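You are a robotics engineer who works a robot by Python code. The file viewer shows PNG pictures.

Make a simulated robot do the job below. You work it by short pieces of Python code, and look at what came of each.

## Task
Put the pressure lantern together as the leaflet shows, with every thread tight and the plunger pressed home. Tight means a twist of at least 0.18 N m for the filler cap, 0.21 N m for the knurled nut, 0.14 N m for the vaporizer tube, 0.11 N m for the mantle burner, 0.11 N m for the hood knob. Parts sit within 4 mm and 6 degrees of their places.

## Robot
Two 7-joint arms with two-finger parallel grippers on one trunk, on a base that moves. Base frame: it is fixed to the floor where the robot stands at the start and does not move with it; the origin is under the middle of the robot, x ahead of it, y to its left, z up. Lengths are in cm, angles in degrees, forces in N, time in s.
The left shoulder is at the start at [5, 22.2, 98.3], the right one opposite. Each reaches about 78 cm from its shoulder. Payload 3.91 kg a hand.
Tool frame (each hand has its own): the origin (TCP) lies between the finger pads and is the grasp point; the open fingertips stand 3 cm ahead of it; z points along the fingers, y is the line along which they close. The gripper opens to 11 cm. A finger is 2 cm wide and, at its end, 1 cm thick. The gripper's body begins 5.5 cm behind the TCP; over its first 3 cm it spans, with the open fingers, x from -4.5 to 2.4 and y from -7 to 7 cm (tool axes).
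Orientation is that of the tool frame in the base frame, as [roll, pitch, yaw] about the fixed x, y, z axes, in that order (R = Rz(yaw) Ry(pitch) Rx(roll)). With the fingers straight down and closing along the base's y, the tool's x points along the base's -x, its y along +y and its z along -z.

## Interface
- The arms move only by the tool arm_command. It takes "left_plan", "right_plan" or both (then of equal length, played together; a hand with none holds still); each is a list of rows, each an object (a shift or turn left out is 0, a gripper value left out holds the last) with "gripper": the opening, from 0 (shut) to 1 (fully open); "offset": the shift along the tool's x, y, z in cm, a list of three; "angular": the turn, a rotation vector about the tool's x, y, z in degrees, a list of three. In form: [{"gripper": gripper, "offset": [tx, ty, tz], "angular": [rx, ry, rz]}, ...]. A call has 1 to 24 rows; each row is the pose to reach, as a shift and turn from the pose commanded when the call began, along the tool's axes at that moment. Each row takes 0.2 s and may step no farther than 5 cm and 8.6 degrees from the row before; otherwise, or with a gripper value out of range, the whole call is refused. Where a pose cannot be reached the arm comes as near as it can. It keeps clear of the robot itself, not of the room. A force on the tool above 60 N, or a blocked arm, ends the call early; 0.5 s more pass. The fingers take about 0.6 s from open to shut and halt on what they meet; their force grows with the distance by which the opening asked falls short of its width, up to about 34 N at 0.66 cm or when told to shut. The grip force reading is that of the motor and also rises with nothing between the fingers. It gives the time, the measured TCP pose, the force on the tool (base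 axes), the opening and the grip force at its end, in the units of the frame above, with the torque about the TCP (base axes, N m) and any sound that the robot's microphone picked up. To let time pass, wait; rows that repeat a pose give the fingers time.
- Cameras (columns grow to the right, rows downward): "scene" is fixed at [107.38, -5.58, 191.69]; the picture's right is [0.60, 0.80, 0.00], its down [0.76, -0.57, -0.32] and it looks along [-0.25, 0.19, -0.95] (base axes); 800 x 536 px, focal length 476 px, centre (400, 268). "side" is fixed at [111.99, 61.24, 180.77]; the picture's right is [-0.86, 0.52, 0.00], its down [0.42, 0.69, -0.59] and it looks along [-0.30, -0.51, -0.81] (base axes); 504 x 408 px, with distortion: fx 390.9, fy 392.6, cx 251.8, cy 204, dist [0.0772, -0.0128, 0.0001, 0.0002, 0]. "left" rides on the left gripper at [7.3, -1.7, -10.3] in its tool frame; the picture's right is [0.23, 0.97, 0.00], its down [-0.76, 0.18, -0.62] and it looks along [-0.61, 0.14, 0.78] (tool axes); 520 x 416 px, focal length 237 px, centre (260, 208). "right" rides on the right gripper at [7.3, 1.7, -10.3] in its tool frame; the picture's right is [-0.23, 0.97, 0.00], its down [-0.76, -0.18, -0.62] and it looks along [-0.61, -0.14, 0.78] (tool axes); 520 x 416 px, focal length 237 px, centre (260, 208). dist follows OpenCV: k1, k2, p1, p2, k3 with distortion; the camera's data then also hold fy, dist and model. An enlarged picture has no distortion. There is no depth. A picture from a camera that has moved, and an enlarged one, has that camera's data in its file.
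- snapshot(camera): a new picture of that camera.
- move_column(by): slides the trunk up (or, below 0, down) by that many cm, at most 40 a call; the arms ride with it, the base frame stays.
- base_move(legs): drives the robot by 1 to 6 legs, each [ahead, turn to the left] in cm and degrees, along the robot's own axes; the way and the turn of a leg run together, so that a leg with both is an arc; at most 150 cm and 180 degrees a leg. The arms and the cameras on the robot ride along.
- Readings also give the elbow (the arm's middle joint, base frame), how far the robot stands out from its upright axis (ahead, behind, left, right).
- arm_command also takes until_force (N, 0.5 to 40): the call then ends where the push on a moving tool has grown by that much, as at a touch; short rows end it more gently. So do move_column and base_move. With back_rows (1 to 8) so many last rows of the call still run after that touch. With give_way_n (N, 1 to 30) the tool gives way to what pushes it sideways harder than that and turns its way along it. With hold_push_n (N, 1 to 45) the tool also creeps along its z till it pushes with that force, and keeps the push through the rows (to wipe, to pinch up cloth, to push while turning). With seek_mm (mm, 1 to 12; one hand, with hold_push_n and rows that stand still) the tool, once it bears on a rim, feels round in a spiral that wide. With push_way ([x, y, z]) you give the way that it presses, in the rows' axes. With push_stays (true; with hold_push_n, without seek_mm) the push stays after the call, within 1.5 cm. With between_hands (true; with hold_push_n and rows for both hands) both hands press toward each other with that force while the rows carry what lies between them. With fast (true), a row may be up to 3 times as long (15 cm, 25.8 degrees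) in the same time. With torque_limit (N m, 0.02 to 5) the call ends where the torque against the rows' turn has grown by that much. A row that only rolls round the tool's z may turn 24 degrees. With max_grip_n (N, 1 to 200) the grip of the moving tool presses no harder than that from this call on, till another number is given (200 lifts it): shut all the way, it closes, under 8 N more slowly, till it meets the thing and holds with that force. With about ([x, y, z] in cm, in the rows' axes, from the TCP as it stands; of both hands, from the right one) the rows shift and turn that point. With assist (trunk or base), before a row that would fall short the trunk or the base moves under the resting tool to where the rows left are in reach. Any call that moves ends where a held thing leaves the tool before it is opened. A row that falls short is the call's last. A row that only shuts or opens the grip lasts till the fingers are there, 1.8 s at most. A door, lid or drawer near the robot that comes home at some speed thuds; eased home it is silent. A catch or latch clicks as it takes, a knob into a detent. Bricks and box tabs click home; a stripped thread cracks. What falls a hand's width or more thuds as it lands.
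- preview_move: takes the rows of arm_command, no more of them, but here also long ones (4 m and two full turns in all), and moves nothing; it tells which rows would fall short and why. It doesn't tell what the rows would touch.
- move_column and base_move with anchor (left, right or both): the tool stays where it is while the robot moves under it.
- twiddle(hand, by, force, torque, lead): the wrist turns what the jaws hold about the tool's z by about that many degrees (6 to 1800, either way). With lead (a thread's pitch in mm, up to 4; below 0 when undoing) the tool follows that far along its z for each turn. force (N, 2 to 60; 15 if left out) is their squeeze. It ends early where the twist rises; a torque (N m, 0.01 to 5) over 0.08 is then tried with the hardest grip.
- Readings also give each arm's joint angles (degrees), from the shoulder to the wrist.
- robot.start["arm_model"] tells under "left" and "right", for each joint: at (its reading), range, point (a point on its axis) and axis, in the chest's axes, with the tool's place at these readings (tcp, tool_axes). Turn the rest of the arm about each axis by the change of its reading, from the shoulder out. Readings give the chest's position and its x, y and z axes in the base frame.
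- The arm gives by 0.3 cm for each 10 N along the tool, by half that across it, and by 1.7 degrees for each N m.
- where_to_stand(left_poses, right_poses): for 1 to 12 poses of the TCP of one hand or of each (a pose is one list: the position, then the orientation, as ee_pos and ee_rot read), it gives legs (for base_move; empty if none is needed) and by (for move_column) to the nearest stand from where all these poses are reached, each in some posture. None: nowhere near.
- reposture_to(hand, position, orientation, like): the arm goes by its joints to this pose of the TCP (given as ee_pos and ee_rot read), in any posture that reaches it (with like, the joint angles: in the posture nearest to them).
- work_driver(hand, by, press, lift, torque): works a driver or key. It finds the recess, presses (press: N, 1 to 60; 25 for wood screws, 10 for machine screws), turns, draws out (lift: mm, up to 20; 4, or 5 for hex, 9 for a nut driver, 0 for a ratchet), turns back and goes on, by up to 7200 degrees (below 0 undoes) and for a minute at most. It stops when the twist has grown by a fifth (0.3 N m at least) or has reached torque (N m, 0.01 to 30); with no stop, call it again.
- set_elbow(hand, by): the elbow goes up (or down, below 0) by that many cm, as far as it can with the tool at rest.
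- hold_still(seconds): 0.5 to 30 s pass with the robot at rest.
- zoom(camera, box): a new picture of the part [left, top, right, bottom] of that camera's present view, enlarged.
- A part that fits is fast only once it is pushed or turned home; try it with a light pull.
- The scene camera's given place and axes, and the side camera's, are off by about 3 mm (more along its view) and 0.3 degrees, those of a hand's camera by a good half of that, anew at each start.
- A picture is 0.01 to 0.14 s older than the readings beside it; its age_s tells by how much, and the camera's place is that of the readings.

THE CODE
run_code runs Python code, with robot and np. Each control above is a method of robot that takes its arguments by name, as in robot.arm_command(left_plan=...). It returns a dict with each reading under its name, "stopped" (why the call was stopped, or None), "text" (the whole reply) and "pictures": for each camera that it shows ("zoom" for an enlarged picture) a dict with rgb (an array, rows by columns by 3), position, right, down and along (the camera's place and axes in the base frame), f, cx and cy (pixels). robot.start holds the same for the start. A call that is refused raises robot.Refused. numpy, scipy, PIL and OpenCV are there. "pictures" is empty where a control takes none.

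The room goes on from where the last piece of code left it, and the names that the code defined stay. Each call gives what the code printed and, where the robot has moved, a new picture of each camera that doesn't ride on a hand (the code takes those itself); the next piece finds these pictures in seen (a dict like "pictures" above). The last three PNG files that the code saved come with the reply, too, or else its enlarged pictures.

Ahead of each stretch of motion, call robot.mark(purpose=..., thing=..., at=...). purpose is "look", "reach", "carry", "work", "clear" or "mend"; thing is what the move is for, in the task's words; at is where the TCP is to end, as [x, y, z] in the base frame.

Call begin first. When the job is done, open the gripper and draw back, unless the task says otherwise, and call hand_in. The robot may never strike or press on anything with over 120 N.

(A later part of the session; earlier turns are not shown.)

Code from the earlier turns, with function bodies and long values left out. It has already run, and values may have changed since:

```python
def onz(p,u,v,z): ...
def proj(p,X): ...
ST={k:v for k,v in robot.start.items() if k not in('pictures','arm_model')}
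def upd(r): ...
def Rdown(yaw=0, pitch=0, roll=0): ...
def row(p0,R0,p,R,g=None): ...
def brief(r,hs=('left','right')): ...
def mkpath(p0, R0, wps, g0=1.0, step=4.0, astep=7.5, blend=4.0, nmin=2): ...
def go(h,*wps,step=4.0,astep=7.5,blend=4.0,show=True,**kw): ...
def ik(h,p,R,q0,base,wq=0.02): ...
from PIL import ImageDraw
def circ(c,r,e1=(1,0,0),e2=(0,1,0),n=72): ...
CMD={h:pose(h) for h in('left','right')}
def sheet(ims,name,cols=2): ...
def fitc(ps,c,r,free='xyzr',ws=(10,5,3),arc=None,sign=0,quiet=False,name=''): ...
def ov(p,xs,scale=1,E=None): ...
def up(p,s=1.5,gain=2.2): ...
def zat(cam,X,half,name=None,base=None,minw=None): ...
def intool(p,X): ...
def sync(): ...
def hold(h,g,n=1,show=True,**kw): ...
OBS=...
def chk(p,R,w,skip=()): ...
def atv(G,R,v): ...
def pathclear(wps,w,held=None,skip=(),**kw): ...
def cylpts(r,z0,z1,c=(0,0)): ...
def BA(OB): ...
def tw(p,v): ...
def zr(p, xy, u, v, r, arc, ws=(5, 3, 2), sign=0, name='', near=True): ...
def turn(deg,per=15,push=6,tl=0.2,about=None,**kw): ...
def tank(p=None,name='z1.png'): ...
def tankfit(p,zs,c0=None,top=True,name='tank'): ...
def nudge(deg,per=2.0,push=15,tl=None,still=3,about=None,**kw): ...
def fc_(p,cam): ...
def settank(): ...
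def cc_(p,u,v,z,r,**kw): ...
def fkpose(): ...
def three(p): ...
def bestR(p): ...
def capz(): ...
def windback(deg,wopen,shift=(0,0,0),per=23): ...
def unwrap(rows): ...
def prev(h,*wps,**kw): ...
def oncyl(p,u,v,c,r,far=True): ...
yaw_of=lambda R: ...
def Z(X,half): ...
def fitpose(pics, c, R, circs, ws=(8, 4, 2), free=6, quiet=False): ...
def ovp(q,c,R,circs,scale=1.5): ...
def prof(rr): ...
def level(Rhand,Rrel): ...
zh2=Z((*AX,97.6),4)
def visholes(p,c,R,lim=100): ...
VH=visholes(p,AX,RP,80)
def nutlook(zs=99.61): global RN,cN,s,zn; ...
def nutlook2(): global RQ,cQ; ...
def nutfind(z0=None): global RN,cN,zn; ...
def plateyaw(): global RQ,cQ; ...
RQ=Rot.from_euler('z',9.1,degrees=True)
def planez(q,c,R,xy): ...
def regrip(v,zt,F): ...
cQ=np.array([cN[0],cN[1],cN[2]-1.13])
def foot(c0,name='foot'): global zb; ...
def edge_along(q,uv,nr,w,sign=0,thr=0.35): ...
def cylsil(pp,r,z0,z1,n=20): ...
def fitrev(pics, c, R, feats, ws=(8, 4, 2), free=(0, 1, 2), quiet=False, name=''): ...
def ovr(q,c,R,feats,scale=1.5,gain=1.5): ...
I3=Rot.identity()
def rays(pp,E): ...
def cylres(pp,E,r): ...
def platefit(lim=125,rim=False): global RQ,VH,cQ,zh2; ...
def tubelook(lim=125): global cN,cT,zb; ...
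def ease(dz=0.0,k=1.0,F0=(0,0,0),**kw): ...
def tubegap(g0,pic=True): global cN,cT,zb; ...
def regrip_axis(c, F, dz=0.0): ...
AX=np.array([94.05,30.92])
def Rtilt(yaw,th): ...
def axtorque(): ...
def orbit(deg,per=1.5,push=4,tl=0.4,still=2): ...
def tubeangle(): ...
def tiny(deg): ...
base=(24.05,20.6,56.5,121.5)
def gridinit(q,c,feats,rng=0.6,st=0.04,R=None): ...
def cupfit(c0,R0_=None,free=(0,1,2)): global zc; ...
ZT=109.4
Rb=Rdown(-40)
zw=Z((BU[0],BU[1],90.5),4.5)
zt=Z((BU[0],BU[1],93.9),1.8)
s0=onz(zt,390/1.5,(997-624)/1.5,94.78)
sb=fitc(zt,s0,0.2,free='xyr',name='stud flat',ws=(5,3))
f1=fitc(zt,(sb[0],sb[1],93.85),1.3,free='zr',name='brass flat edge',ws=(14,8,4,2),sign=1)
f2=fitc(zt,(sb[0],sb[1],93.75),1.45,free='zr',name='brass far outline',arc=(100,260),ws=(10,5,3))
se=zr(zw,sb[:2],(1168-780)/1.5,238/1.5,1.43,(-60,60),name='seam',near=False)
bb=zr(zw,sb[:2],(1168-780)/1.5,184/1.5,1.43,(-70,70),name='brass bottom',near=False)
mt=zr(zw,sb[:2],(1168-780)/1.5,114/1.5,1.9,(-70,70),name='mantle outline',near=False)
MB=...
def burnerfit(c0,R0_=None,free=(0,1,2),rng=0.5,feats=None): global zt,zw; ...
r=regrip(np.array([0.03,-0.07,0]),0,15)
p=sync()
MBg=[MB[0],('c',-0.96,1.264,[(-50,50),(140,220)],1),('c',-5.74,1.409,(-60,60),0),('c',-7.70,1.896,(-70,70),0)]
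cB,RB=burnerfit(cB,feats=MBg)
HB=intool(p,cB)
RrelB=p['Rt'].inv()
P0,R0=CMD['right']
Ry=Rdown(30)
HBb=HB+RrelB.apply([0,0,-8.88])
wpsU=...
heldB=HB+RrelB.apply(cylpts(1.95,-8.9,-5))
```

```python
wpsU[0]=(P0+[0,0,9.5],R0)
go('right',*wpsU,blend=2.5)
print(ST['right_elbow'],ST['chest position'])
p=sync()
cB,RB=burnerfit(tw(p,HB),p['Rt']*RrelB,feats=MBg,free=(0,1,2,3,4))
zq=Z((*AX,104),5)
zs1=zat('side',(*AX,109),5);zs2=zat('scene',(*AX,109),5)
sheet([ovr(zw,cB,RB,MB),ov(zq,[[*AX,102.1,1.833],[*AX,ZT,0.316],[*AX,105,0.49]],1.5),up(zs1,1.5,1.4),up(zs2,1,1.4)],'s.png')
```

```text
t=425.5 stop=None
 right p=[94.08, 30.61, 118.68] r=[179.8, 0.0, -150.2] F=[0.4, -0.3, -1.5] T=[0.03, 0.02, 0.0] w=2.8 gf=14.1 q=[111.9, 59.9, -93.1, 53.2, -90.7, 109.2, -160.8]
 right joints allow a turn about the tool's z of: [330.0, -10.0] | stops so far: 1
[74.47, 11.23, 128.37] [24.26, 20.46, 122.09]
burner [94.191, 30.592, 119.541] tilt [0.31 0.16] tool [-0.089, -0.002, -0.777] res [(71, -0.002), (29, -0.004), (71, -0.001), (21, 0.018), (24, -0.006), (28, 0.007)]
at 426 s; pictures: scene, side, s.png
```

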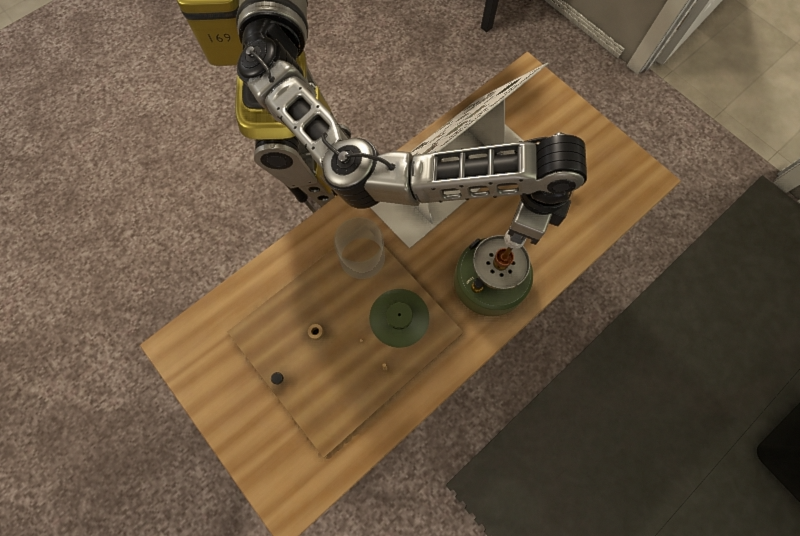

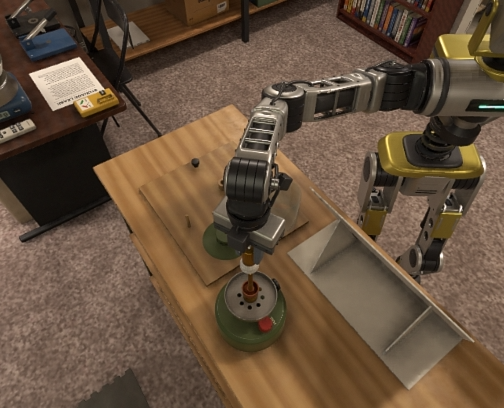

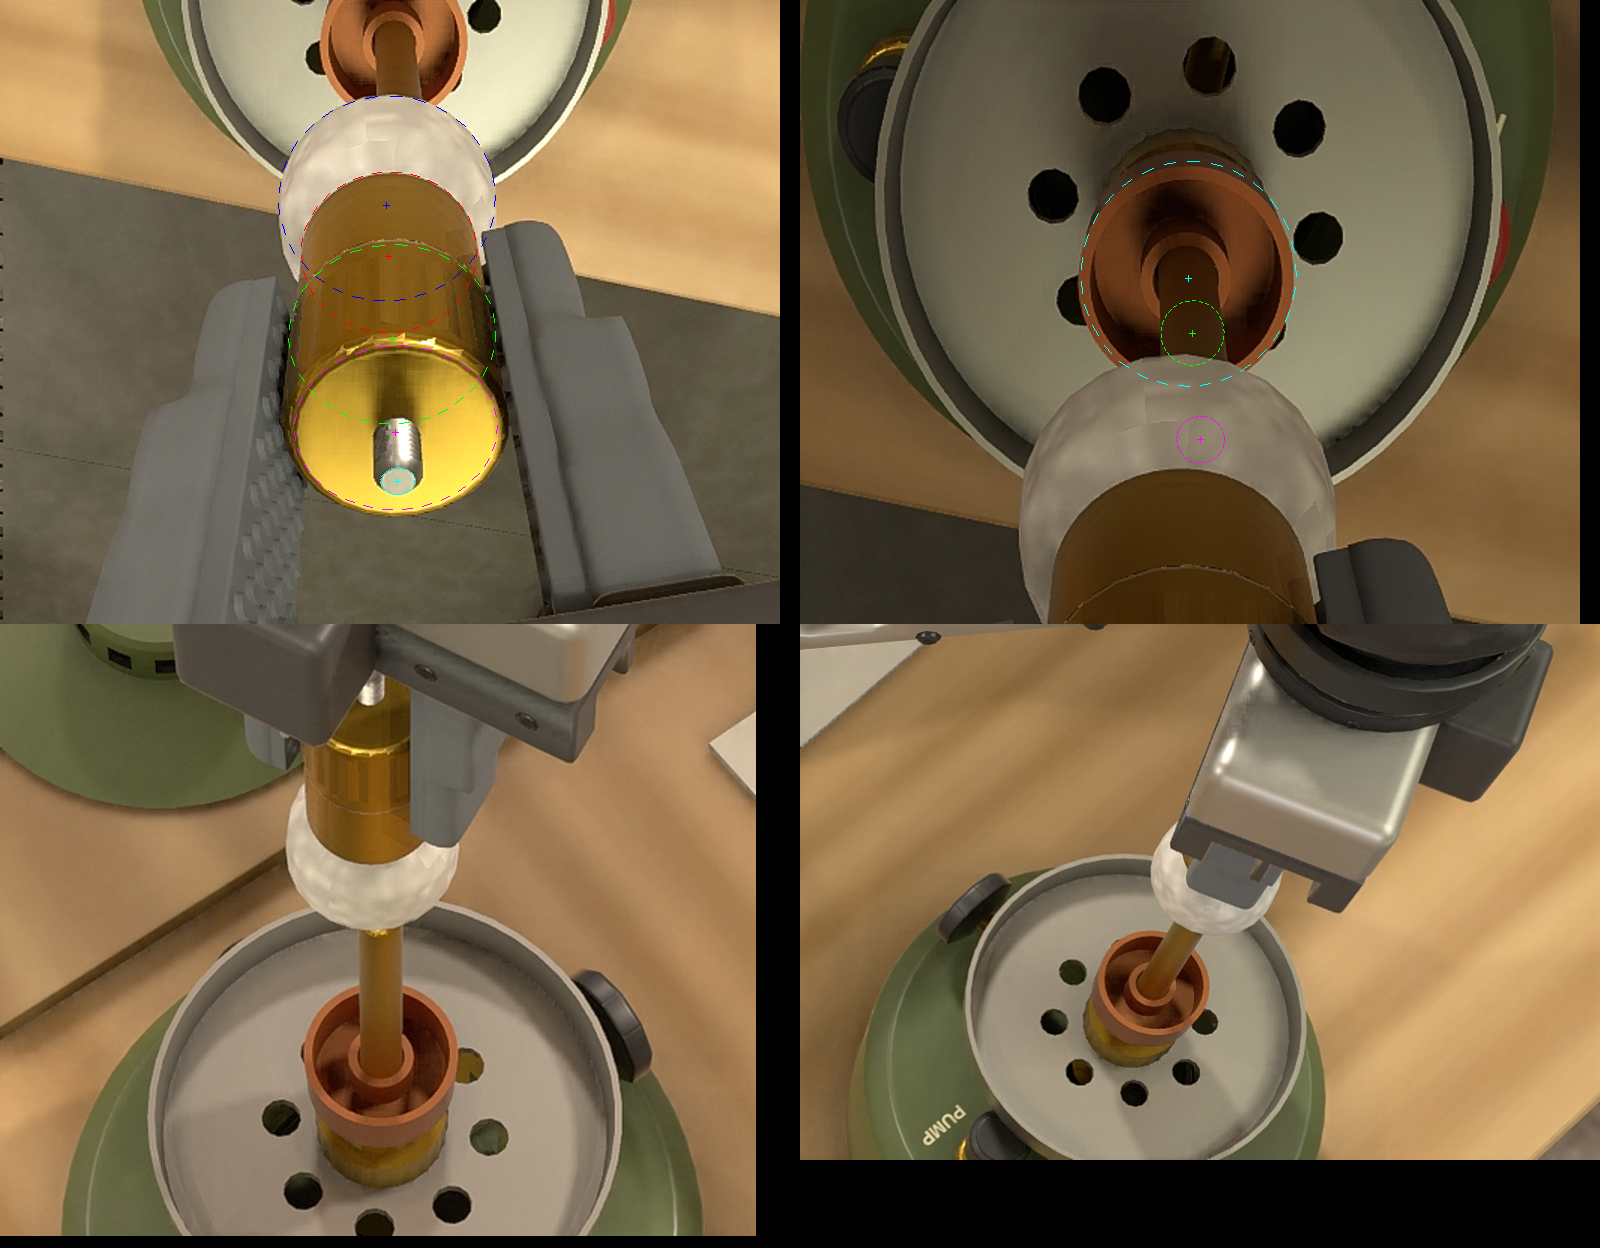

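```python
def tipfit(lim=100):
    platefit(lim)
    n=(RQ.apply([0,0,1])+[0,0,1])/2
    return cQ+[0.065,-0.045,0]+n*11.7
def crosscheck(cB,RB,tip):
    # in each fixed camera: mantle centre relative to the shaft, across the line of sight
    out=[];ims=[]
    for cam in('side','scene'):
        q=fc_(zat(cam,(AX[0],AX[1],109),4),cam)
        o=np.array(q['position']);u=np.array([-(tip[1]-o[1]),tip[0]-o[0],0]);u/=np.linalg.norm(u)
        mz=(cB+RB.apply([0,0,-7.35]))
        top=min(108.5,mz[2]-4.5 if cam=='side' else mz[2]-6)
        Fs=[('s',0.49,104.3,max(top,105.3),0)]
        c1,_=fitrev(q,(tip[0],tip[1],0),I3,Fs,ws=(10,5,3),free=(0,) if abs(u[0])>abs(u[1]) else (1,),quiet=True)
        Fm=[('c',0,1.93,[(-100,-40),(40,100)] if cam=='side' else [(-100,100)],0)]
        c2,_=fitrev(q,mz,I3,Fm,ws=(12,6,3),free=(0,1),quiet=True)
        d=(np.array([c1[0],c1[1],0])-c2)@u;print(cam,'across',u.round(2),'shaft-mantle %.3f'%d,'hand camera says %.3f'%((tip-mz)@u));out.append((u,d))
        im=ovr(q,c1,I3,Fs,1.3,1.2);dr=ImageDraw.Draw(im);uv=proj(q,circ(c2,1.93,n=60))*1.3
        for k in range(0,60,2): dr.line([tuple(uv[k]),tuple(uv[k+1])],fill='cyan')
        ims.append(im)
    print('offset by fixed cameras',np.linalg.solve(np.array([o_[0][:2] for o_ in out]),[o_[1] for o_ in out]).round(3))
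    return ims
tip=tipfit()
bot=cB+RB.apply([0,0,-8.88]);print('tip',tip,'bottom',bot,'tip-bottom',tip-bot)
ims=crosscheck(cB,RB,tip)
sheet(ims+[ovp(zh2,cQ,RQ,VH)],'s.png')
```

```text
centre [94.122, 30.994, 97.72] normal deg [-0.55 -0.05] med 0.0051 p80 0.0090 [30, 30, 30, 30]
plate yaw 8.2
tip [ 94.13  30.94 109.42] bottom [ 94.14  30.57 110.66] tip-bottom [-0.01  0.38 -1.24]
side across [ 0.86 -0.51  0.  ] shaft-mantle -0.140 hand camera says -0.208
scene across [-0.94 -0.34  0.  ] shaft-mantle -0.196 hand camera says -0.106
offset by fixed cameras [0.07 0.39]
at 426 s; pictures: none, as the robot has not moved
```

```python
HB=intool(p,cB);RrelB=p['Rt'].inv()*RB
P0,R0=CMD['right']
r=go('right',(P0+[0.02,0.36,-0.95],R0),step=0.4,until_force=2)
p=sync()
cB,RB=burnerfit(tw(p,HB),p['Rt']*RrelB,feats=MBg,free=(0,1,2,3,4))
tip=tipfit()
bot=cB+RB.apply([0,0,-8.88]);print('tip',tip,'bottom',bot,'tip-bottom',tip-bot)
ims=crosscheck(cB,RB,tip)
sheet(ims,'s.png')
```

```text
t=426.9 stop=None
 right p=[94.21, 31.1, 117.73] r=[180.0, 0.1, -150.2] F=[-0.1, 0.6, -0.9] T=[0.02, -0.02, 0.02] w=2.8 gf=14.0 q=[110.4, 59.6, -93.1, 53.3, -90.4, 107.7, -160.3]
 right joints allow a turn about the tool's z of: [330.0, -10.0] | stops so far: 1
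burner [94.262, 31.26, 118.357] tilt [0.31 0.15] tool [-0.094, -0.002, -0.77] res [(71, -0.002), (27, 0.001), (71, -0.004), (21, 0.014), (24, -0.006), (28, 0.009)]
centre [94.114, 31.075, 97.584] normal deg [-0.68 -0.11] med 0.0043 p80 0.0080 [30, 30, 30, 30, 30]
plate yaw 8.2
tip [ 94.11  31.02 109.28] bottom [ 94.21  31.24 109.48] tip-bottom [-0.1  -0.22 -0.19]
side across [ 0.86 -0.51  0.  ] shaft-mantle 0.118 hand camera says 0.017
scene across [-0.94 -0.34  0.  ] shaft-mantle 0.066 hand camera says 0.181
offset by fixed cameras [ 0.01 -0.22]
at 427 s; pictures: scene, side
```

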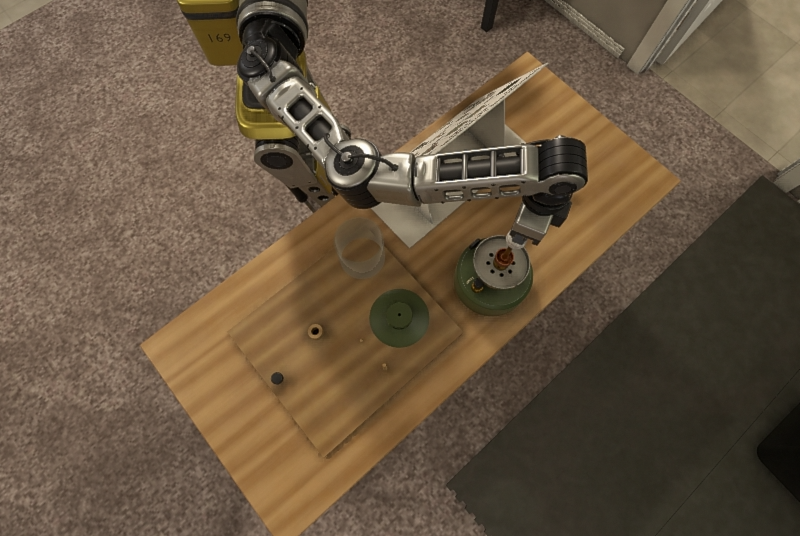

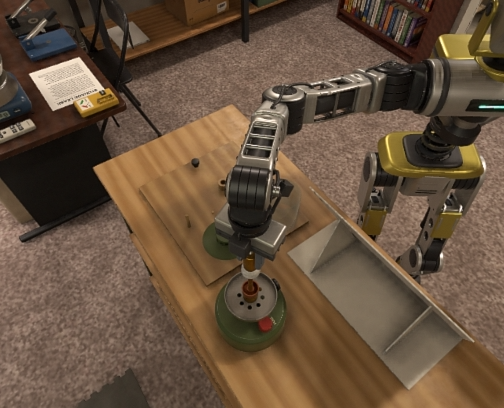

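```python
P0,R0=CMD['right']
dxy=np.array([-0.03,-0.20,0])
r=go('right',(P0+dxy,R0),(P0+dxy+[0,0,-2.0],R0),step=0.2,blend=0.02,until_force=2.5)
p=sync()
cB,RB=burnerfit(tw(p,HB),p['Rt']*RrelB,feats=MBg,free=(0,1,2,3,4))
tip=tipfit()
bot=cB+RB.apply([0,0,-8.88]);print('tip',tip,'bottom',bot,'tip-bottom',tip-bot)
ims=crosscheck(cB,RB,tip)
sheet(ims,'s2.png')
```

```text
t=429.9 stop=None
 right p=[93.88, 30.9, 115.65] r=[180.0, 0.1, -150.2] F=[0.3, 0.3, -1.3] T=[-0.01, 0.02, 0.02] w=2.8 gf=14.1 q=[108.0, 61.7, -93.1, 56.7, -89.8, 105.4, -158.9]
 right joints allow a turn about the tool's z of: [330.0, -10.0] | stops so far: 1
burner [94.066, 31.069, 116.333] tilt [0.46 0.26] tool [-0.094, -0.001, -0.771] res [(71, -0.002), (26, 0.001), (71, -0.001), (23, 0.013), (24, -0.007), (28, 0.005)]
centre [94.022, 30.988, 97.647] normal deg [0.  0.2] med 0.0045 p80 0.0083 [30, 30, 30, 30]
plate yaw 8.2
tip [ 94.09  30.96 109.35] bottom [ 93.99  31.03 107.45] tip-bottom [ 0.09 -0.07  1.89]
side across [ 0.86 -0.51  0.  ] shaft-mantle 0.206 hand camera says 0.107
scene across [-0.94 -0.34  0.  ] shaft-mantle -0.021 hand camera says -0.052
offset by fixed cameras [ 0.1  -0.23]
at 430 s; pictures: scene, side
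```

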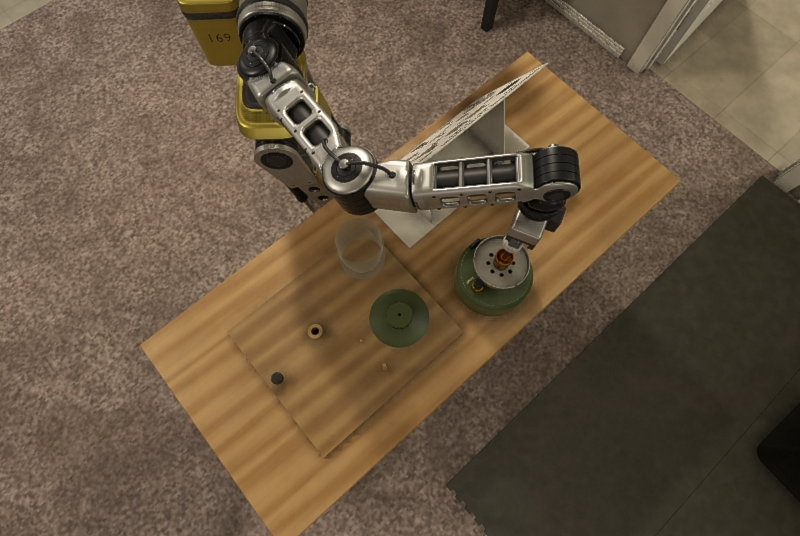

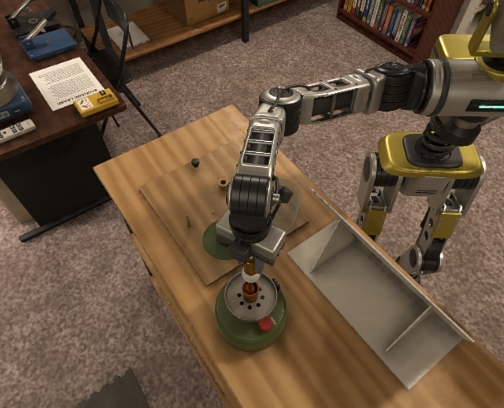

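```python
P0,R0=CMD['right']
dxy=np.array([0.07,-0.08,0])
r=go('right',(P0+dxy+[0,0,-0.2],R0),(P0+dxy+[0,0,-4.2],R0),step=0.2,blend=0.02,until_force=2.5)
p=sync()
cB,RB=burnerfit(tw(p,HB),p['Rt']*RrelB,feats=MBg,free=(0,1,2,3,4))
tip=tipfit()
bot=cB+RB.apply([0,0,-8.88]);print('tip',tip,'bottom',bot,'tip-bottom',tip-bot,'stud top above plate',cB[2]-cQ[2])
zs1=zat('side',(*AX,106),5);zs2=zat('scene',(*AX,106),5)
sheet([ovr(zw,cB,RB,MB),ovp(zh2,cQ,RQ,VH),up(zs1,1.5,1.4),up(zs2,1,1.4)],'s.png')
```

```text
t=434.1 stop=stopped in row 18 (right hand): the force on the tool changed by as much as was asked; the commanded pose now lies on the row's line, as far along as the tool got
 right p=[94.07, 30.87, 112.5] r=[180.0, 0.1, -150.2] F=[-1.6, 0.7, -0.8] T=[0.0, -0.02, 0.0] w=2.8 gf=13.6 q=[104.2, 63.7, -93.3, 59.3, -89.3, 101.3, -158.1]
 right joints allow a turn about the tool's z of: [330.0, -10.0] | stops so far: 1 | stopped in row 18 (right hand): the force on the tool changed by as much as was asked; the commanded pose now lies on the row's line, as far along as the tool got
burner [94.216, 30.945, 113.206] tilt [0.18 0.16] tool [-0.086, -0.003, -0.758] res [(71, -0.001), (27, -0.002), (71, -0.003), (22, 0.014), (24, -0.005), (28, 0.006)]
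centre [94.09, 30.953, 97.708] normal deg [0.02 0.28] med 0.0047 p80 0.0080 [30, 30, 30, 30]
plate yaw 8.3
tip [ 94.16  30.94 109.41] bottom [ 94.19  30.92 104.33] tip-bottom [-0.03  0.01  5.08] stud top above plate 15.498440496776269
at 434 s; pictures: scene, side, s.png
```

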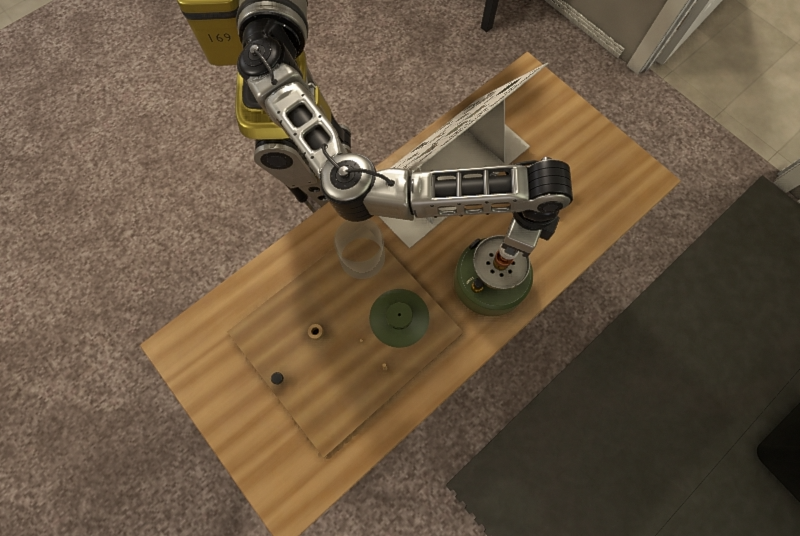

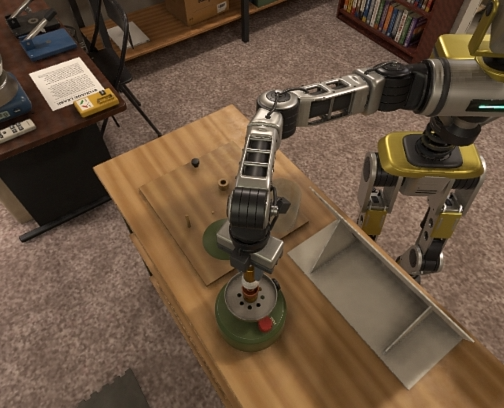

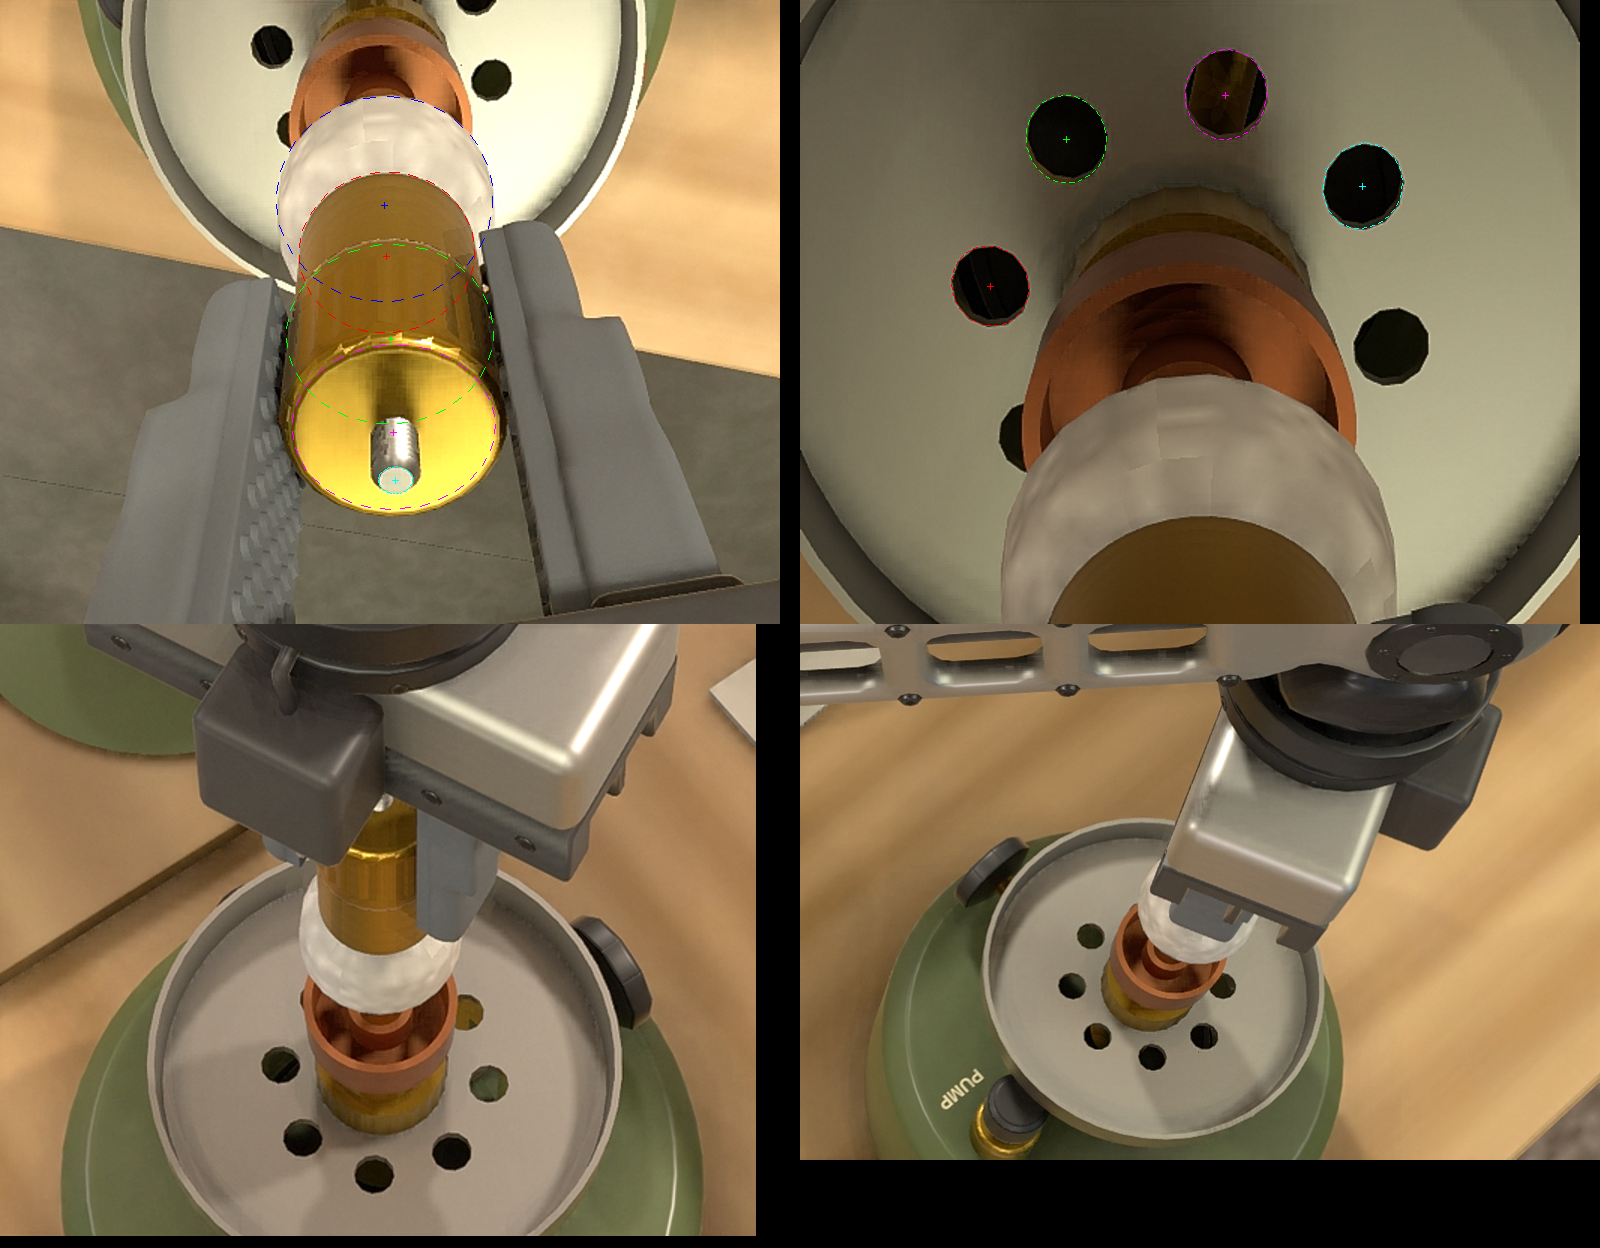

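```python
robot.mark(purpose='work',thing='mantle burner',at=[float(AX[0]),float(AX[1]),111.8])
AX=np.array([94.13,30.94])
def bheight(h0,pic=True):
    global cB,RB
    platefit(100)
    c0=cQ+[0.065,-0.045,h0]
    cB,RB=burnerfit(c0,None,feats=MBg,free=(0,1,2),rng=0.3)
    h=cB[2]-cQ[2];print('stud above plate %.3f'%h,'off axis',(cB-cQ)[:2]-[0.065,-0.045])
    if pic: sheet([up(p,1.5,1.5),ovr(zw,cB,RB,MB)],'s.png')
    return h
r=turn(315,per=14,push=4,tl=0.12,about=(-0.07,0,0))
p=sync();hB=bheight(15.38);print(ST['right_elbow'])
```

```text
t=439.1 stop=None
 right p=[94.16, 30.92, 112.39] r=[179.8, 0.1, -105.2] F=[-1.5, 1.7, 1.9] T=[0.01, 0.02, 0.01] w=2.8 gf=14.2 q=[97.4, 63.5, -82.0, 59.3, -94.6, 104.2, 156.7]
 right joints allow a turn about the tool's z of: [10.0, -320.0] | stops so far: 1
centre [94.107, 31.062, 97.698] normal deg [-0.05  0.32] med 0.0046 p80 0.0074 [30, 30, 30, 30]
plate yaw 8.1
burner [94.171, 31.057, 113.139] tilt [0. 0.] tool [-0.068, -0.002, -0.788] res [(71, -0.002), (23, -0.006), (71, -0.002), (20, 0.006), (24, -0.005), (28, 0.007)]
stud above plate 15.441 off axis [-0.    0.04]
[75.58, 10.21, 124.5]
at 439 s; pictures: scene, side, s.png
```

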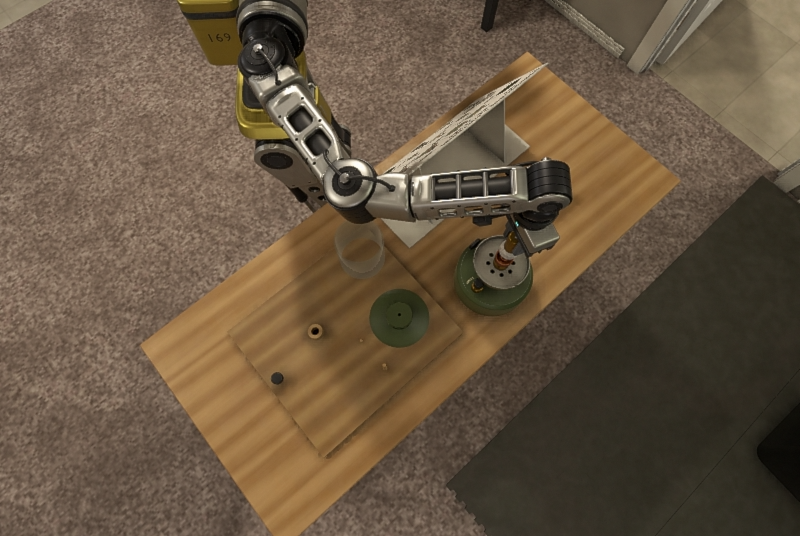

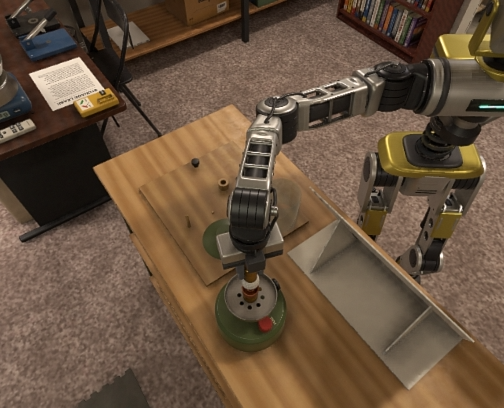

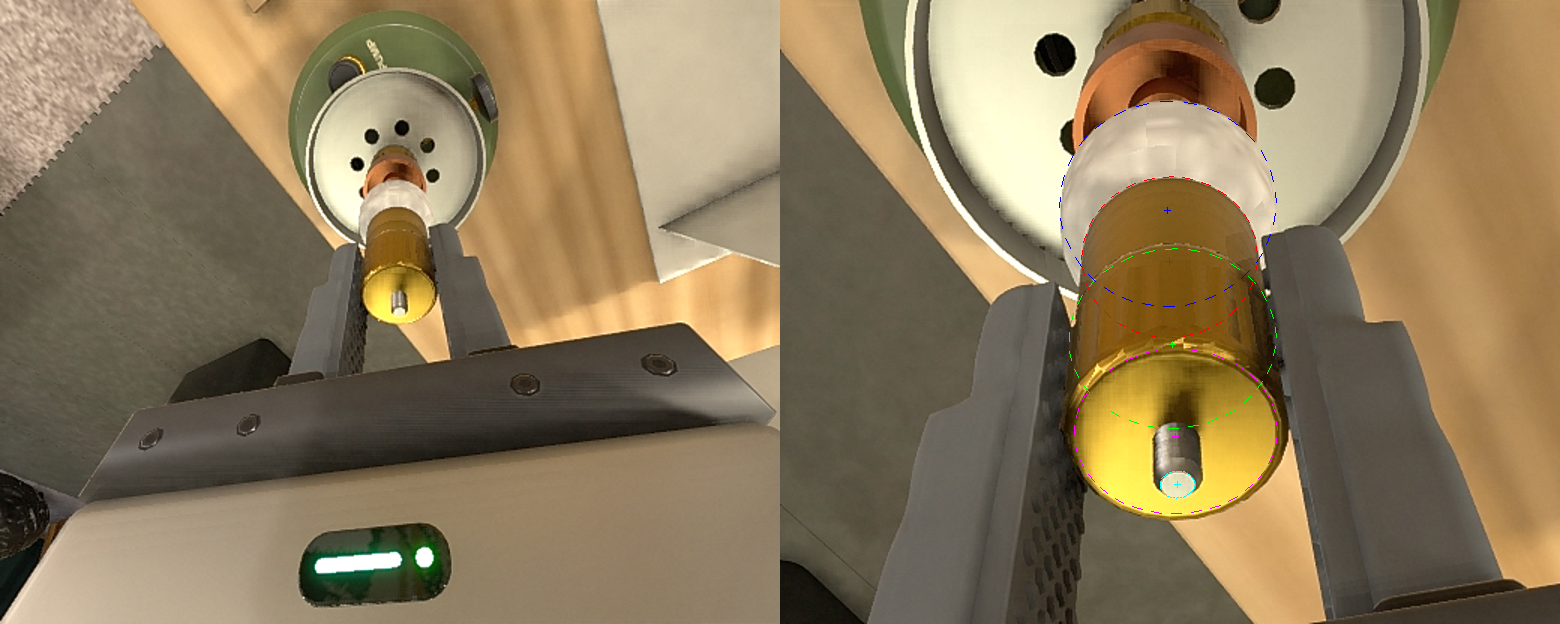

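```python
for k in range(3):
    r=windback(320,4.0,shift=(0,0,-0.15))
    if r['stopped']: break
    p=sync();hB=bheight(hB,False)
    r=regrip_axis(cB,15,dz=float(np.clip(intool(p,cB)[2]+0.75,-0.3,0.3)));print(r['right_wrist_force'],r['right_ft_torque'],r['right_gripper_width'])
    r=turn(320,per=14,push=4,tl=0.11)
    p=sync();hB=bheight(hB-0.1)
    print(ST['right_elbow'])
    if r['stopped']: break
```

```text
t=442.9 stop=None
 right p=[94.06, 30.74, 112.35] r=[-180.0, 0.2, -145.0] F=[-0.3, 0.7, -0.2] T=[-0.02, 0.01, 0.0] w=3.98 gf=0.1 q=[100.5, 63.9, -86.7, 59.9, -92.5, 103.3, -163.2]
 right joints allow a turn about the tool's z of: [330.0, -10.0] | stops so far: 1
centre [94.024, 30.887, 97.723] normal deg [0.12 0.06] med 0.0040 p80 0.0069 [30, 30, 30, 30]
plate yaw 8.3
burner [94.106, 30.872, 113.173] tilt [0. 0.] tool [-0.178, 0.089, -0.877] res [(71, -0.002), (22, -0.003), (71, -0.003), (18, 0.012), (24, -0.007), (28, 0.01)]
stud above plate 15.450 off axis [0.02 0.03]
regrip [-0.17  0.08 -0.13] [0.   0.09 0.  ]
[-0.1, 0.2, -0.4] [0.01, -0.01, 0.04] 2.75
t=449.0 stop=None
 right p=[94.0, 30.97, 112.19] r=[179.9, 0.0, -104.9] F=[-0.1, 1.8, 5.5] T=[-0.06, 0.06, -0.01] w=2.75 gf=12.6 q=[92.9, 62.6, -73.6, 58.7, -98.9, 106.8, 156.1]
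 right joints allow a turn about the tool's z of: [10.0, -320.0] | stops so far: 1
centre [94.079, 31.037, 97.715] normal deg [-0.1   0.33] med 0.0045 p80 0.0066 [30, 30, 30, 30]
plate yaw 8.1
burner [94.136, 31.031, 113.075] tilt [0. 0.] tool [0.069, -0.002, -0.778] res [(71, -0.002), (22, -0.008), (71, -0.001), (20, 0.003), (24, -0.006), (28, 0.007)]
stud above plate 15.360 off axis [-0.01  0.04]
[75.1, 10.9, 123.08]
t=452.7 stop=None
 right p=[94.2, 30.89, 112.29] r=[179.7, 0.2, -145.0] F=[0.1, -0.4, -0.6] T=[-0.02, -0.02, 0.03] w=3.98 gf=0.1 q=[95.2, 63.7, -78.9, 59.7, -95.9, 104.5, -163.5]
 right joints allow a turn about the tool's z of: [330.0, 0.0] | stops so far: 1
centre [94.063, 30.865, 97.729] normal deg [0.08 0.28] med 0.0048 p80 0.0074 [30, 30, 30, 30]
plate yaw 8.1
burner [94.145, 30.863, 113.108] tilt [0. 0.] tool [-0.007, 0.067, -0.871] res [(71, -0.003), (22, -0.005), (71, -0.003), (19, 0.011), (24, -0.005), (28, 0.015)]
stud above plate 15.379 off axis [0.02 0.04]
regrip [-0.02  0.05 -0.12] [0.19 0.08 0.  ]
[0.6, 0.1, -0.4] [0.03, 0.0, -0.01] 2.75
t=458.9 stop=None
 right p=[94.04, 30.95, 112.28] r=[-179.9, 0.0, -105.3] F=[0.8, -1.9, 4.2] T=[-0.01, -0.03, 0.04] w=2.75 gf=14.1 q=[86.8, 62.2, -64.3, 59.6, -103.4, 108.8, 156.1]
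 right joints allow a turn about the tool's z of: [10.0, -320.0] | stops so far: 1
centre [94.04, 30.959, 97.685] normal deg [-0.12  0.37] med 0.0046 p80 0.0076 [30, 30, 30, 30]
plate yaw 8.2
burner [94.07, 30.965, 112.971] tilt [0. 0.] tool [-0.039, -0.002, -0.748] res [(71, -0.003), (20, -0.001), (71, -0.001), (20, 0.0), (24, -0.006), (28, 0.015)]
stud above plate 15.286 off axis [-0.03  0.05]
[75.3, 10.83, 122.49]
t=462.5 stop=None
 right p=[94.06, 30.99, 112.29] r=[-179.9, 0.0, -144.9] F=[1.0, -0.1, -0.5] T=[0.0, 0.02, 0.0] w=4.02 gf=0.0 q=[91.1, 62.9, -71.7, 59.5, -99.7, 106.8, -163.9]
 right joints allow a turn about the tool's z of: [330.0, 0.0] | stops so far: 1
centre [93.972, 30.999, 97.629] normal deg [0.13 0.24] med 0.0046 p80 0.0079 [30, 30, 30, 30]
plate yaw 8.2
burner [94.063, 30.987, 112.913] tilt [0. 0.] tool [-0.001, -0.037, -0.735] res [(71, -0.003), (24, -0.002), (71, -0.003), (19, 0.01), (24, -0.004), (28, 0.01)]
stud above plate 15.284 off axis [0.03 0.03]
regrip [-0.02 -0.03  0.01] [-0.07 -0.08  0.  ]
[-0.1, 1.0, 1.0] [0.02, -0.01, 0.03] 2.77
t=466.1 stop=stopped in row 10 (right hand): the torque grew by the amount asked; the commanded pose is now the measured one
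 right p=[94.07, 30.86, 112.04] r=[-179.9, 0.2, 99.0] F=[-1.3, 0.2, -0.5] T=[0.0, -0.02, -0.06] w=2.76 gf=13.1 q=[87.9, 62.3, -66.3, 59.3, -102.5, 108.4, -48.1]
 right joints allow a turn about the tool's z of: [220.0, -120.0] | stops so far: 1 | stopped in row 10 (right hand): the torque grew by the amount asked; the commanded pose is now the measured one
centre [93.944, 30.907, 97.778] normal deg [ 0.2  -0.14] med 0.0044 p80 0.0070 [30, 30, 30, 30, 30]
plate yaw 8.2
burner [94.052, 30.801, 113.041] tilt [0. 0.] tool [-0.058, 0.001, -0.809] res [(71, -0.003), (33, -0.006), (71, -0.001), (36, 0.009), (24, -0.004), (28, 0.014)]
stud above plate 15.263 off axis [ 0.04 -0.06]
[75.36, 10.86, 122.6]
at 466 s; pictures: scene, side, s.png
```

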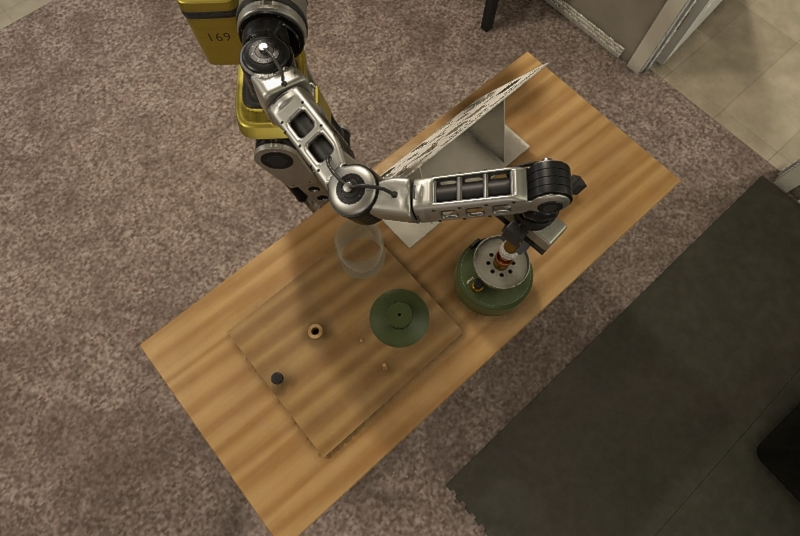

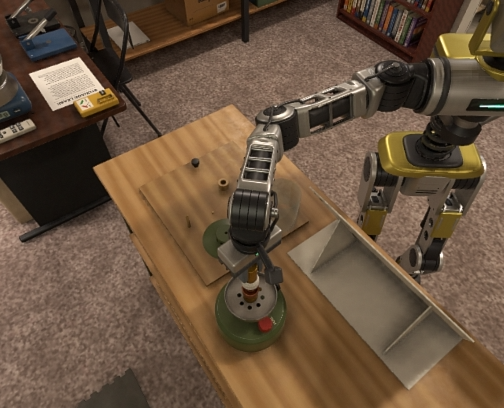

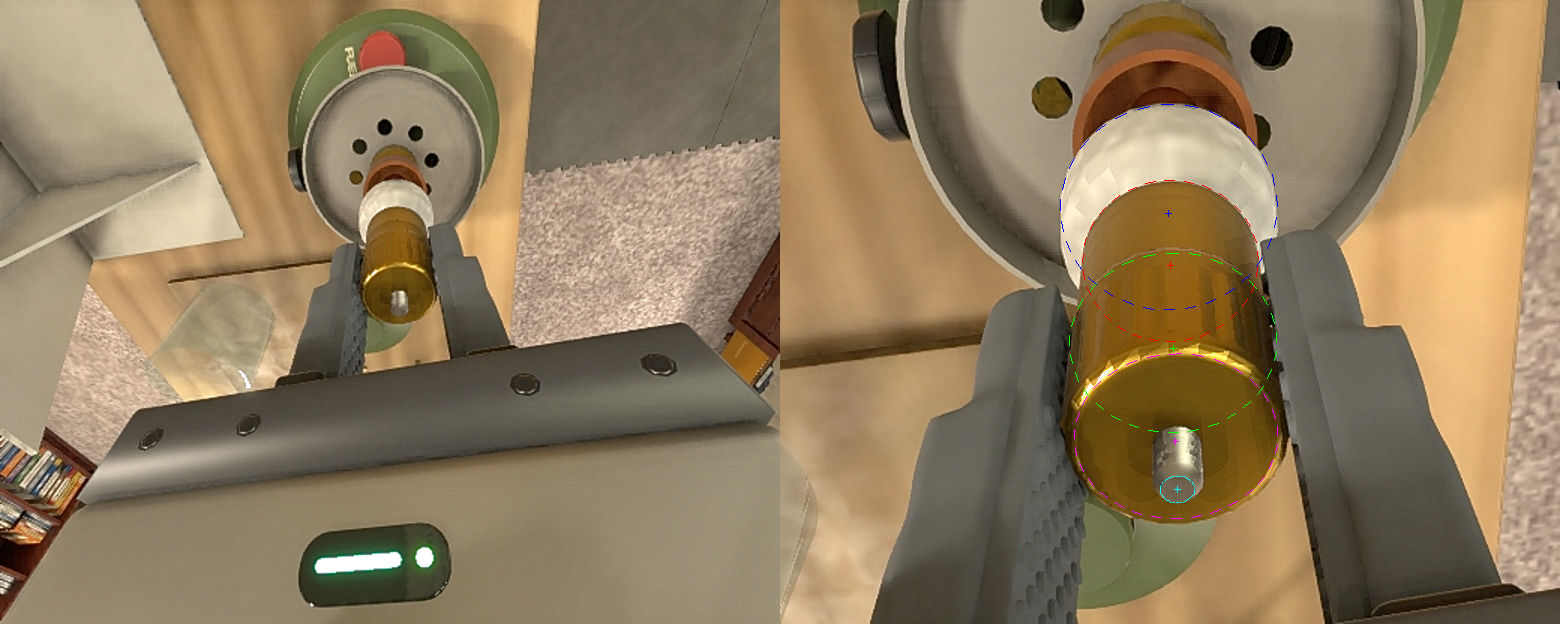

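```python
hold('right',0.0,max_grip_n=30)
r=nudge(4,per=1.0,push=4,tl=0.32,still=1)
def tinyz(deg):
    r=upd(robot.arm_command(right_plan=[{'angular':[0,0,float(deg)]}]))
    t=r['right_ft_torque'][2];print(r['time'],'yaw',r['right_ee_rot'][2],'F',r['right_wrist_force'],'T',r['right_ft_torque'],'w',r['right_gripper_width'],r.get('heard',''));return t
def tighten(target,step=0.8,n=10):
    ts=[]
    for k in range(n):
        ts.append(tinyz(step if not ts or ts[-1]<target-0.03 else 0.4))
        if len(ts)>=3 and np.mean(ts[-3:])>=target: break
    print('mean of last three %.3f'%np.mean(ts[-3:]));return ts
if not r['stopped']: ts=tighten(0.17)
p=sync();hB=bheight(hB)
```

```text
t=466.6 stop=None
 right p=[94.07, 30.86, 112.04] r=[-179.9, 0.2, 98.9] F=[-1.5, 1.9, -0.4] T=[-0.03, 0.01, -0.03] w=2.76 gf=26.9 q=[87.9, 62.3, -66.3, 59.3, -102.5, 108.4, -48.1]
 right joints allow a turn about the tool's z of: [220.0, -120.0] | stops so far: 1
t=467.9 yaw 95.3 z 112.04 F [-1.4, 1.8, 4.1] T [-0.04, 0.09, 0.16] w 2.74 26.7 []
468.4 yaw 94.6 F [-2.1, 1.3, 2.9] T [-0.06, 0.04, 0.13] w 2.74 
468.7 yaw 93.8 F [-0.4, 0.3, 4.4] T [-0.01, 0.08, 0.11] w 2.74 
469.1 yaw 92.9 F [-2.6, 0.2, 2.7] T [-0.07, 0.06, 0.13] w 2.74 
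469.6 yaw 92.2 F [-3.5, -0.1, 3.5] T [0.02, 0.0, 0.14] w 2.74 
470.0 yaw 91.7 F [-1.8, 0.7, 3.8] T [-0.06, 0.02, 0.18] w 2.74 
470.3 yaw 91.6 F [-2.5, 1.7, 4.0] T [-0.03, 0.06, 0.15] w 2.74 
470.8 yaw 90.9 F [0.4, 1.1, 3.6] T [-0.02, 0.03, 0.16] w 2.74 
471.1 yaw 90.8 F [-1.4, 0.9, 4.5] T [-0.03, 0.05, 0.15] w 2.74 
471.6 yaw 90.0 F [-2.9, 1.7, 3.0] T [-0.06, 0.09, 0.15] w 2.74 
471.8 yaw 89.9 F [-1.3, 0.7, 3.6] T [-0.03, 0.06, 0.18] w 2.74 
mean of last three 0.160
centre [94.001, 30.89, 97.67] normal deg [ 0.08 -0.14] med 0.0043 p80 0.0070 [30, 30, 30, 30]
plate yaw 8.1
burner [94.073, 30.788, 112.93] tilt [0. 0.] tool [-0.07, -0.001, -0.796] res [(69, -0.002), (32, -0.003), (71, -0.001), (36, 0.013), (24, 0.0), (28, 0.012)]
stud above plate 15.260 off axis [ 0.01 -0.06]
at 472 s; pictures: scene, side, s.png
```

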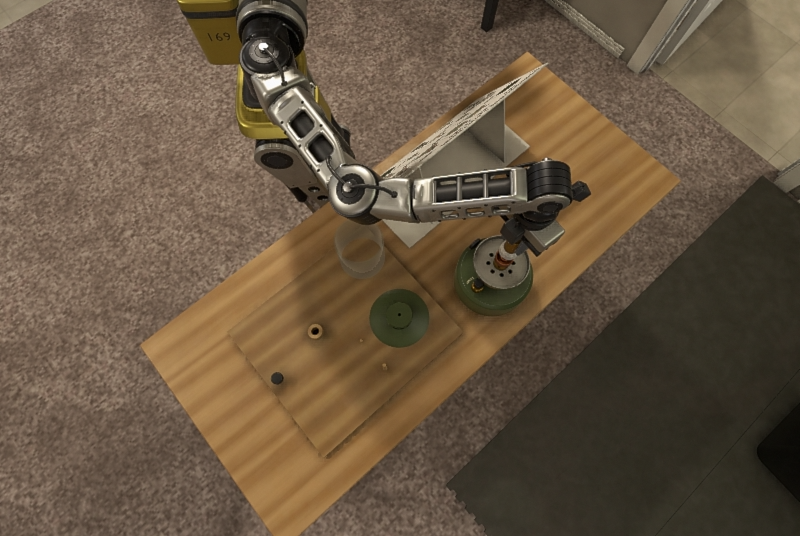

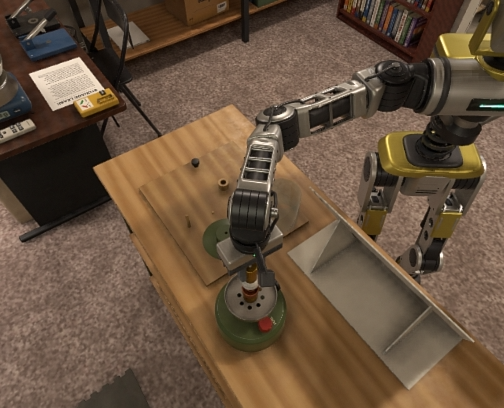

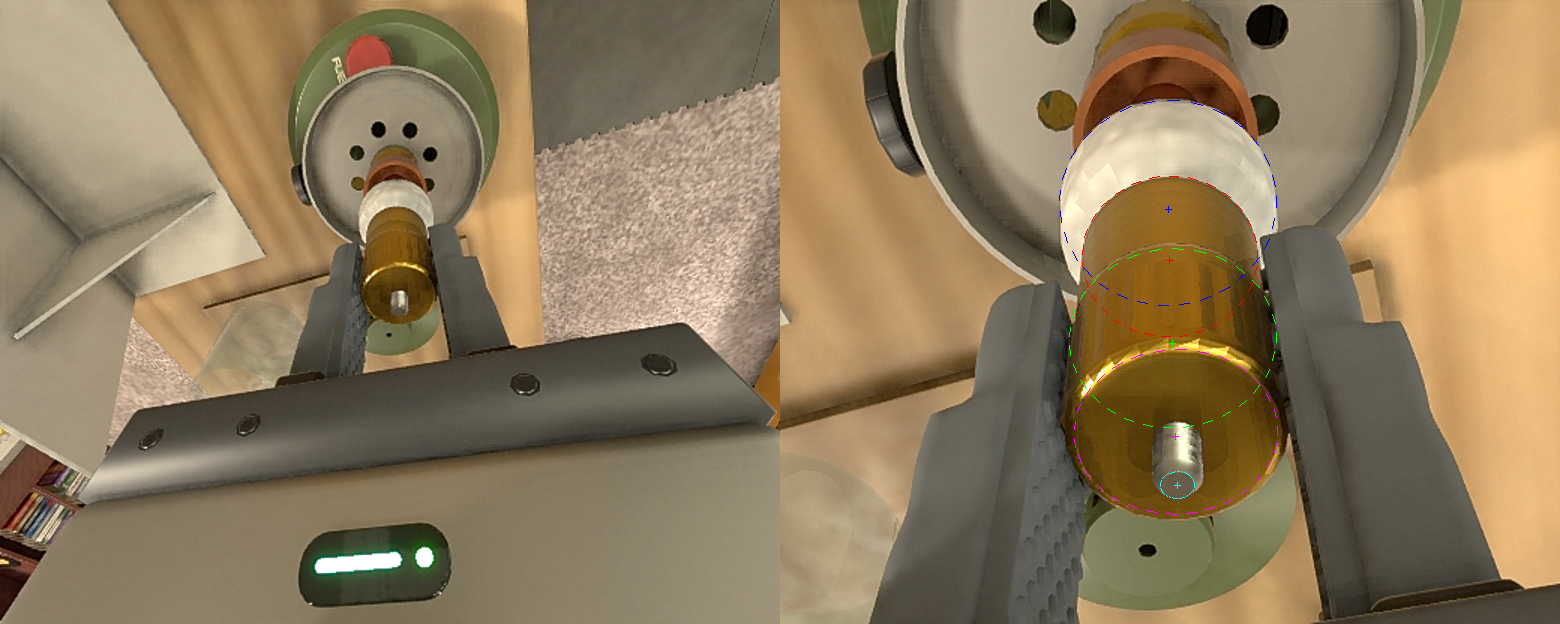

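```python
OBS['burneron']=(AX[0],AX[1],1.95,112.05);OBS['studon']=(AX[0],AX[1],0.3,113.0)
GL=np.array([71.82,10.33,97.55])
P0,R0=CMD['right']
for yg in(-30,-45,-15):
    Rg=Rtilt(yg,35);Pg=atv(GL-[0,0,1.6],Rg,(0,0,1.2));Ph=Pg+Rg.apply([0,0,-5])
    wpsG=[(P0+[0,0,5.3],R0,0.42),(P0+[-1,-5,5.8],Rtilt(-82,4),0.6),((82,12,108),Rtilt(yg-10,28),1.0),(Ph,Rg,1.0)]
    Rl=Rtilt(-130,35)
    wpsL=[(Pg,Rg),(Pg+[0.5,0,4],Rg),((82,11,115),Rtilt(yg-35,35)),(atv((AX[0]-4,AX[1]-8,124.6),Rl,(0,0,1.2)),Rtilt(-115,35)),(atv((*AX,124.6),Rl,(0,0,1.2)),Rl),(atv((*AX,107.7),Rl,(0,0,1.2)),Rl)]
    print(yg,Pg.round(1),chk(Pg,Rg,11,skip=('glass',))[0],prev('right',*wpsG,(Pg,Rg),blend=2.5))
    print(min((chk(P_,R_,g_*11,skip=('burneron','tubeon','glass'))[0] for P_,R_,g_ in mkpath(P0,R0,wpsG,0.42,blend=2.5))))
    rows=[row(P0,R0,w[0],w[1]) for w in wpsG+wpsL]
    print(robot.preview_move(right_plan=rows)['text'][-400:])
    print(ik('right',Pg,Rg,np.array([84.,126,-100,105,-94,60,-120]),base))
```

```text
15 rows: every row is in reach
-30 [72.4 10.  96.9] (np.float64(2.203535295718542), 'leaf0') True
(np.float64(1.9554409843425986), 'studon')
every row is in reach
(array([  84.82,  118.65, -104.84,  106.  ,  -59.27,   82.98, -113.92]), np.float64(0.00020852996612766273), array([ 60.95, -12.9 , 122.13]))
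14 rows: every row is in reach
-45 [72.3  9.8 96.9] (np.float64(3.5221668781843336), 'leaf0') True
(np.float64(1.9554409843425986), 'studon')
every row is in reach
(array([  85.84,  124.4 , -105.96,  108.94,  -58.11,   76.46, -104.05]), np.float64(0.00017565442974465566), array([ 58.31, -14.35, 122.06]))
17 rows: every row is in reach
-15 [72.5 10.2 96.9] (np.float64(1.7647356287175344), 'leaf0') True
(np.float64(1.9554409843425986), 'studon')
every row is in reach
(array([  83.47,  113.38, -103.45,  104.35,  -61.74,   88.62, -123.17]), np.float64(0.0002660819164262133), array([ 63.23, -11.35, 122.18]))
at 472 s; pictures: scene, side
```

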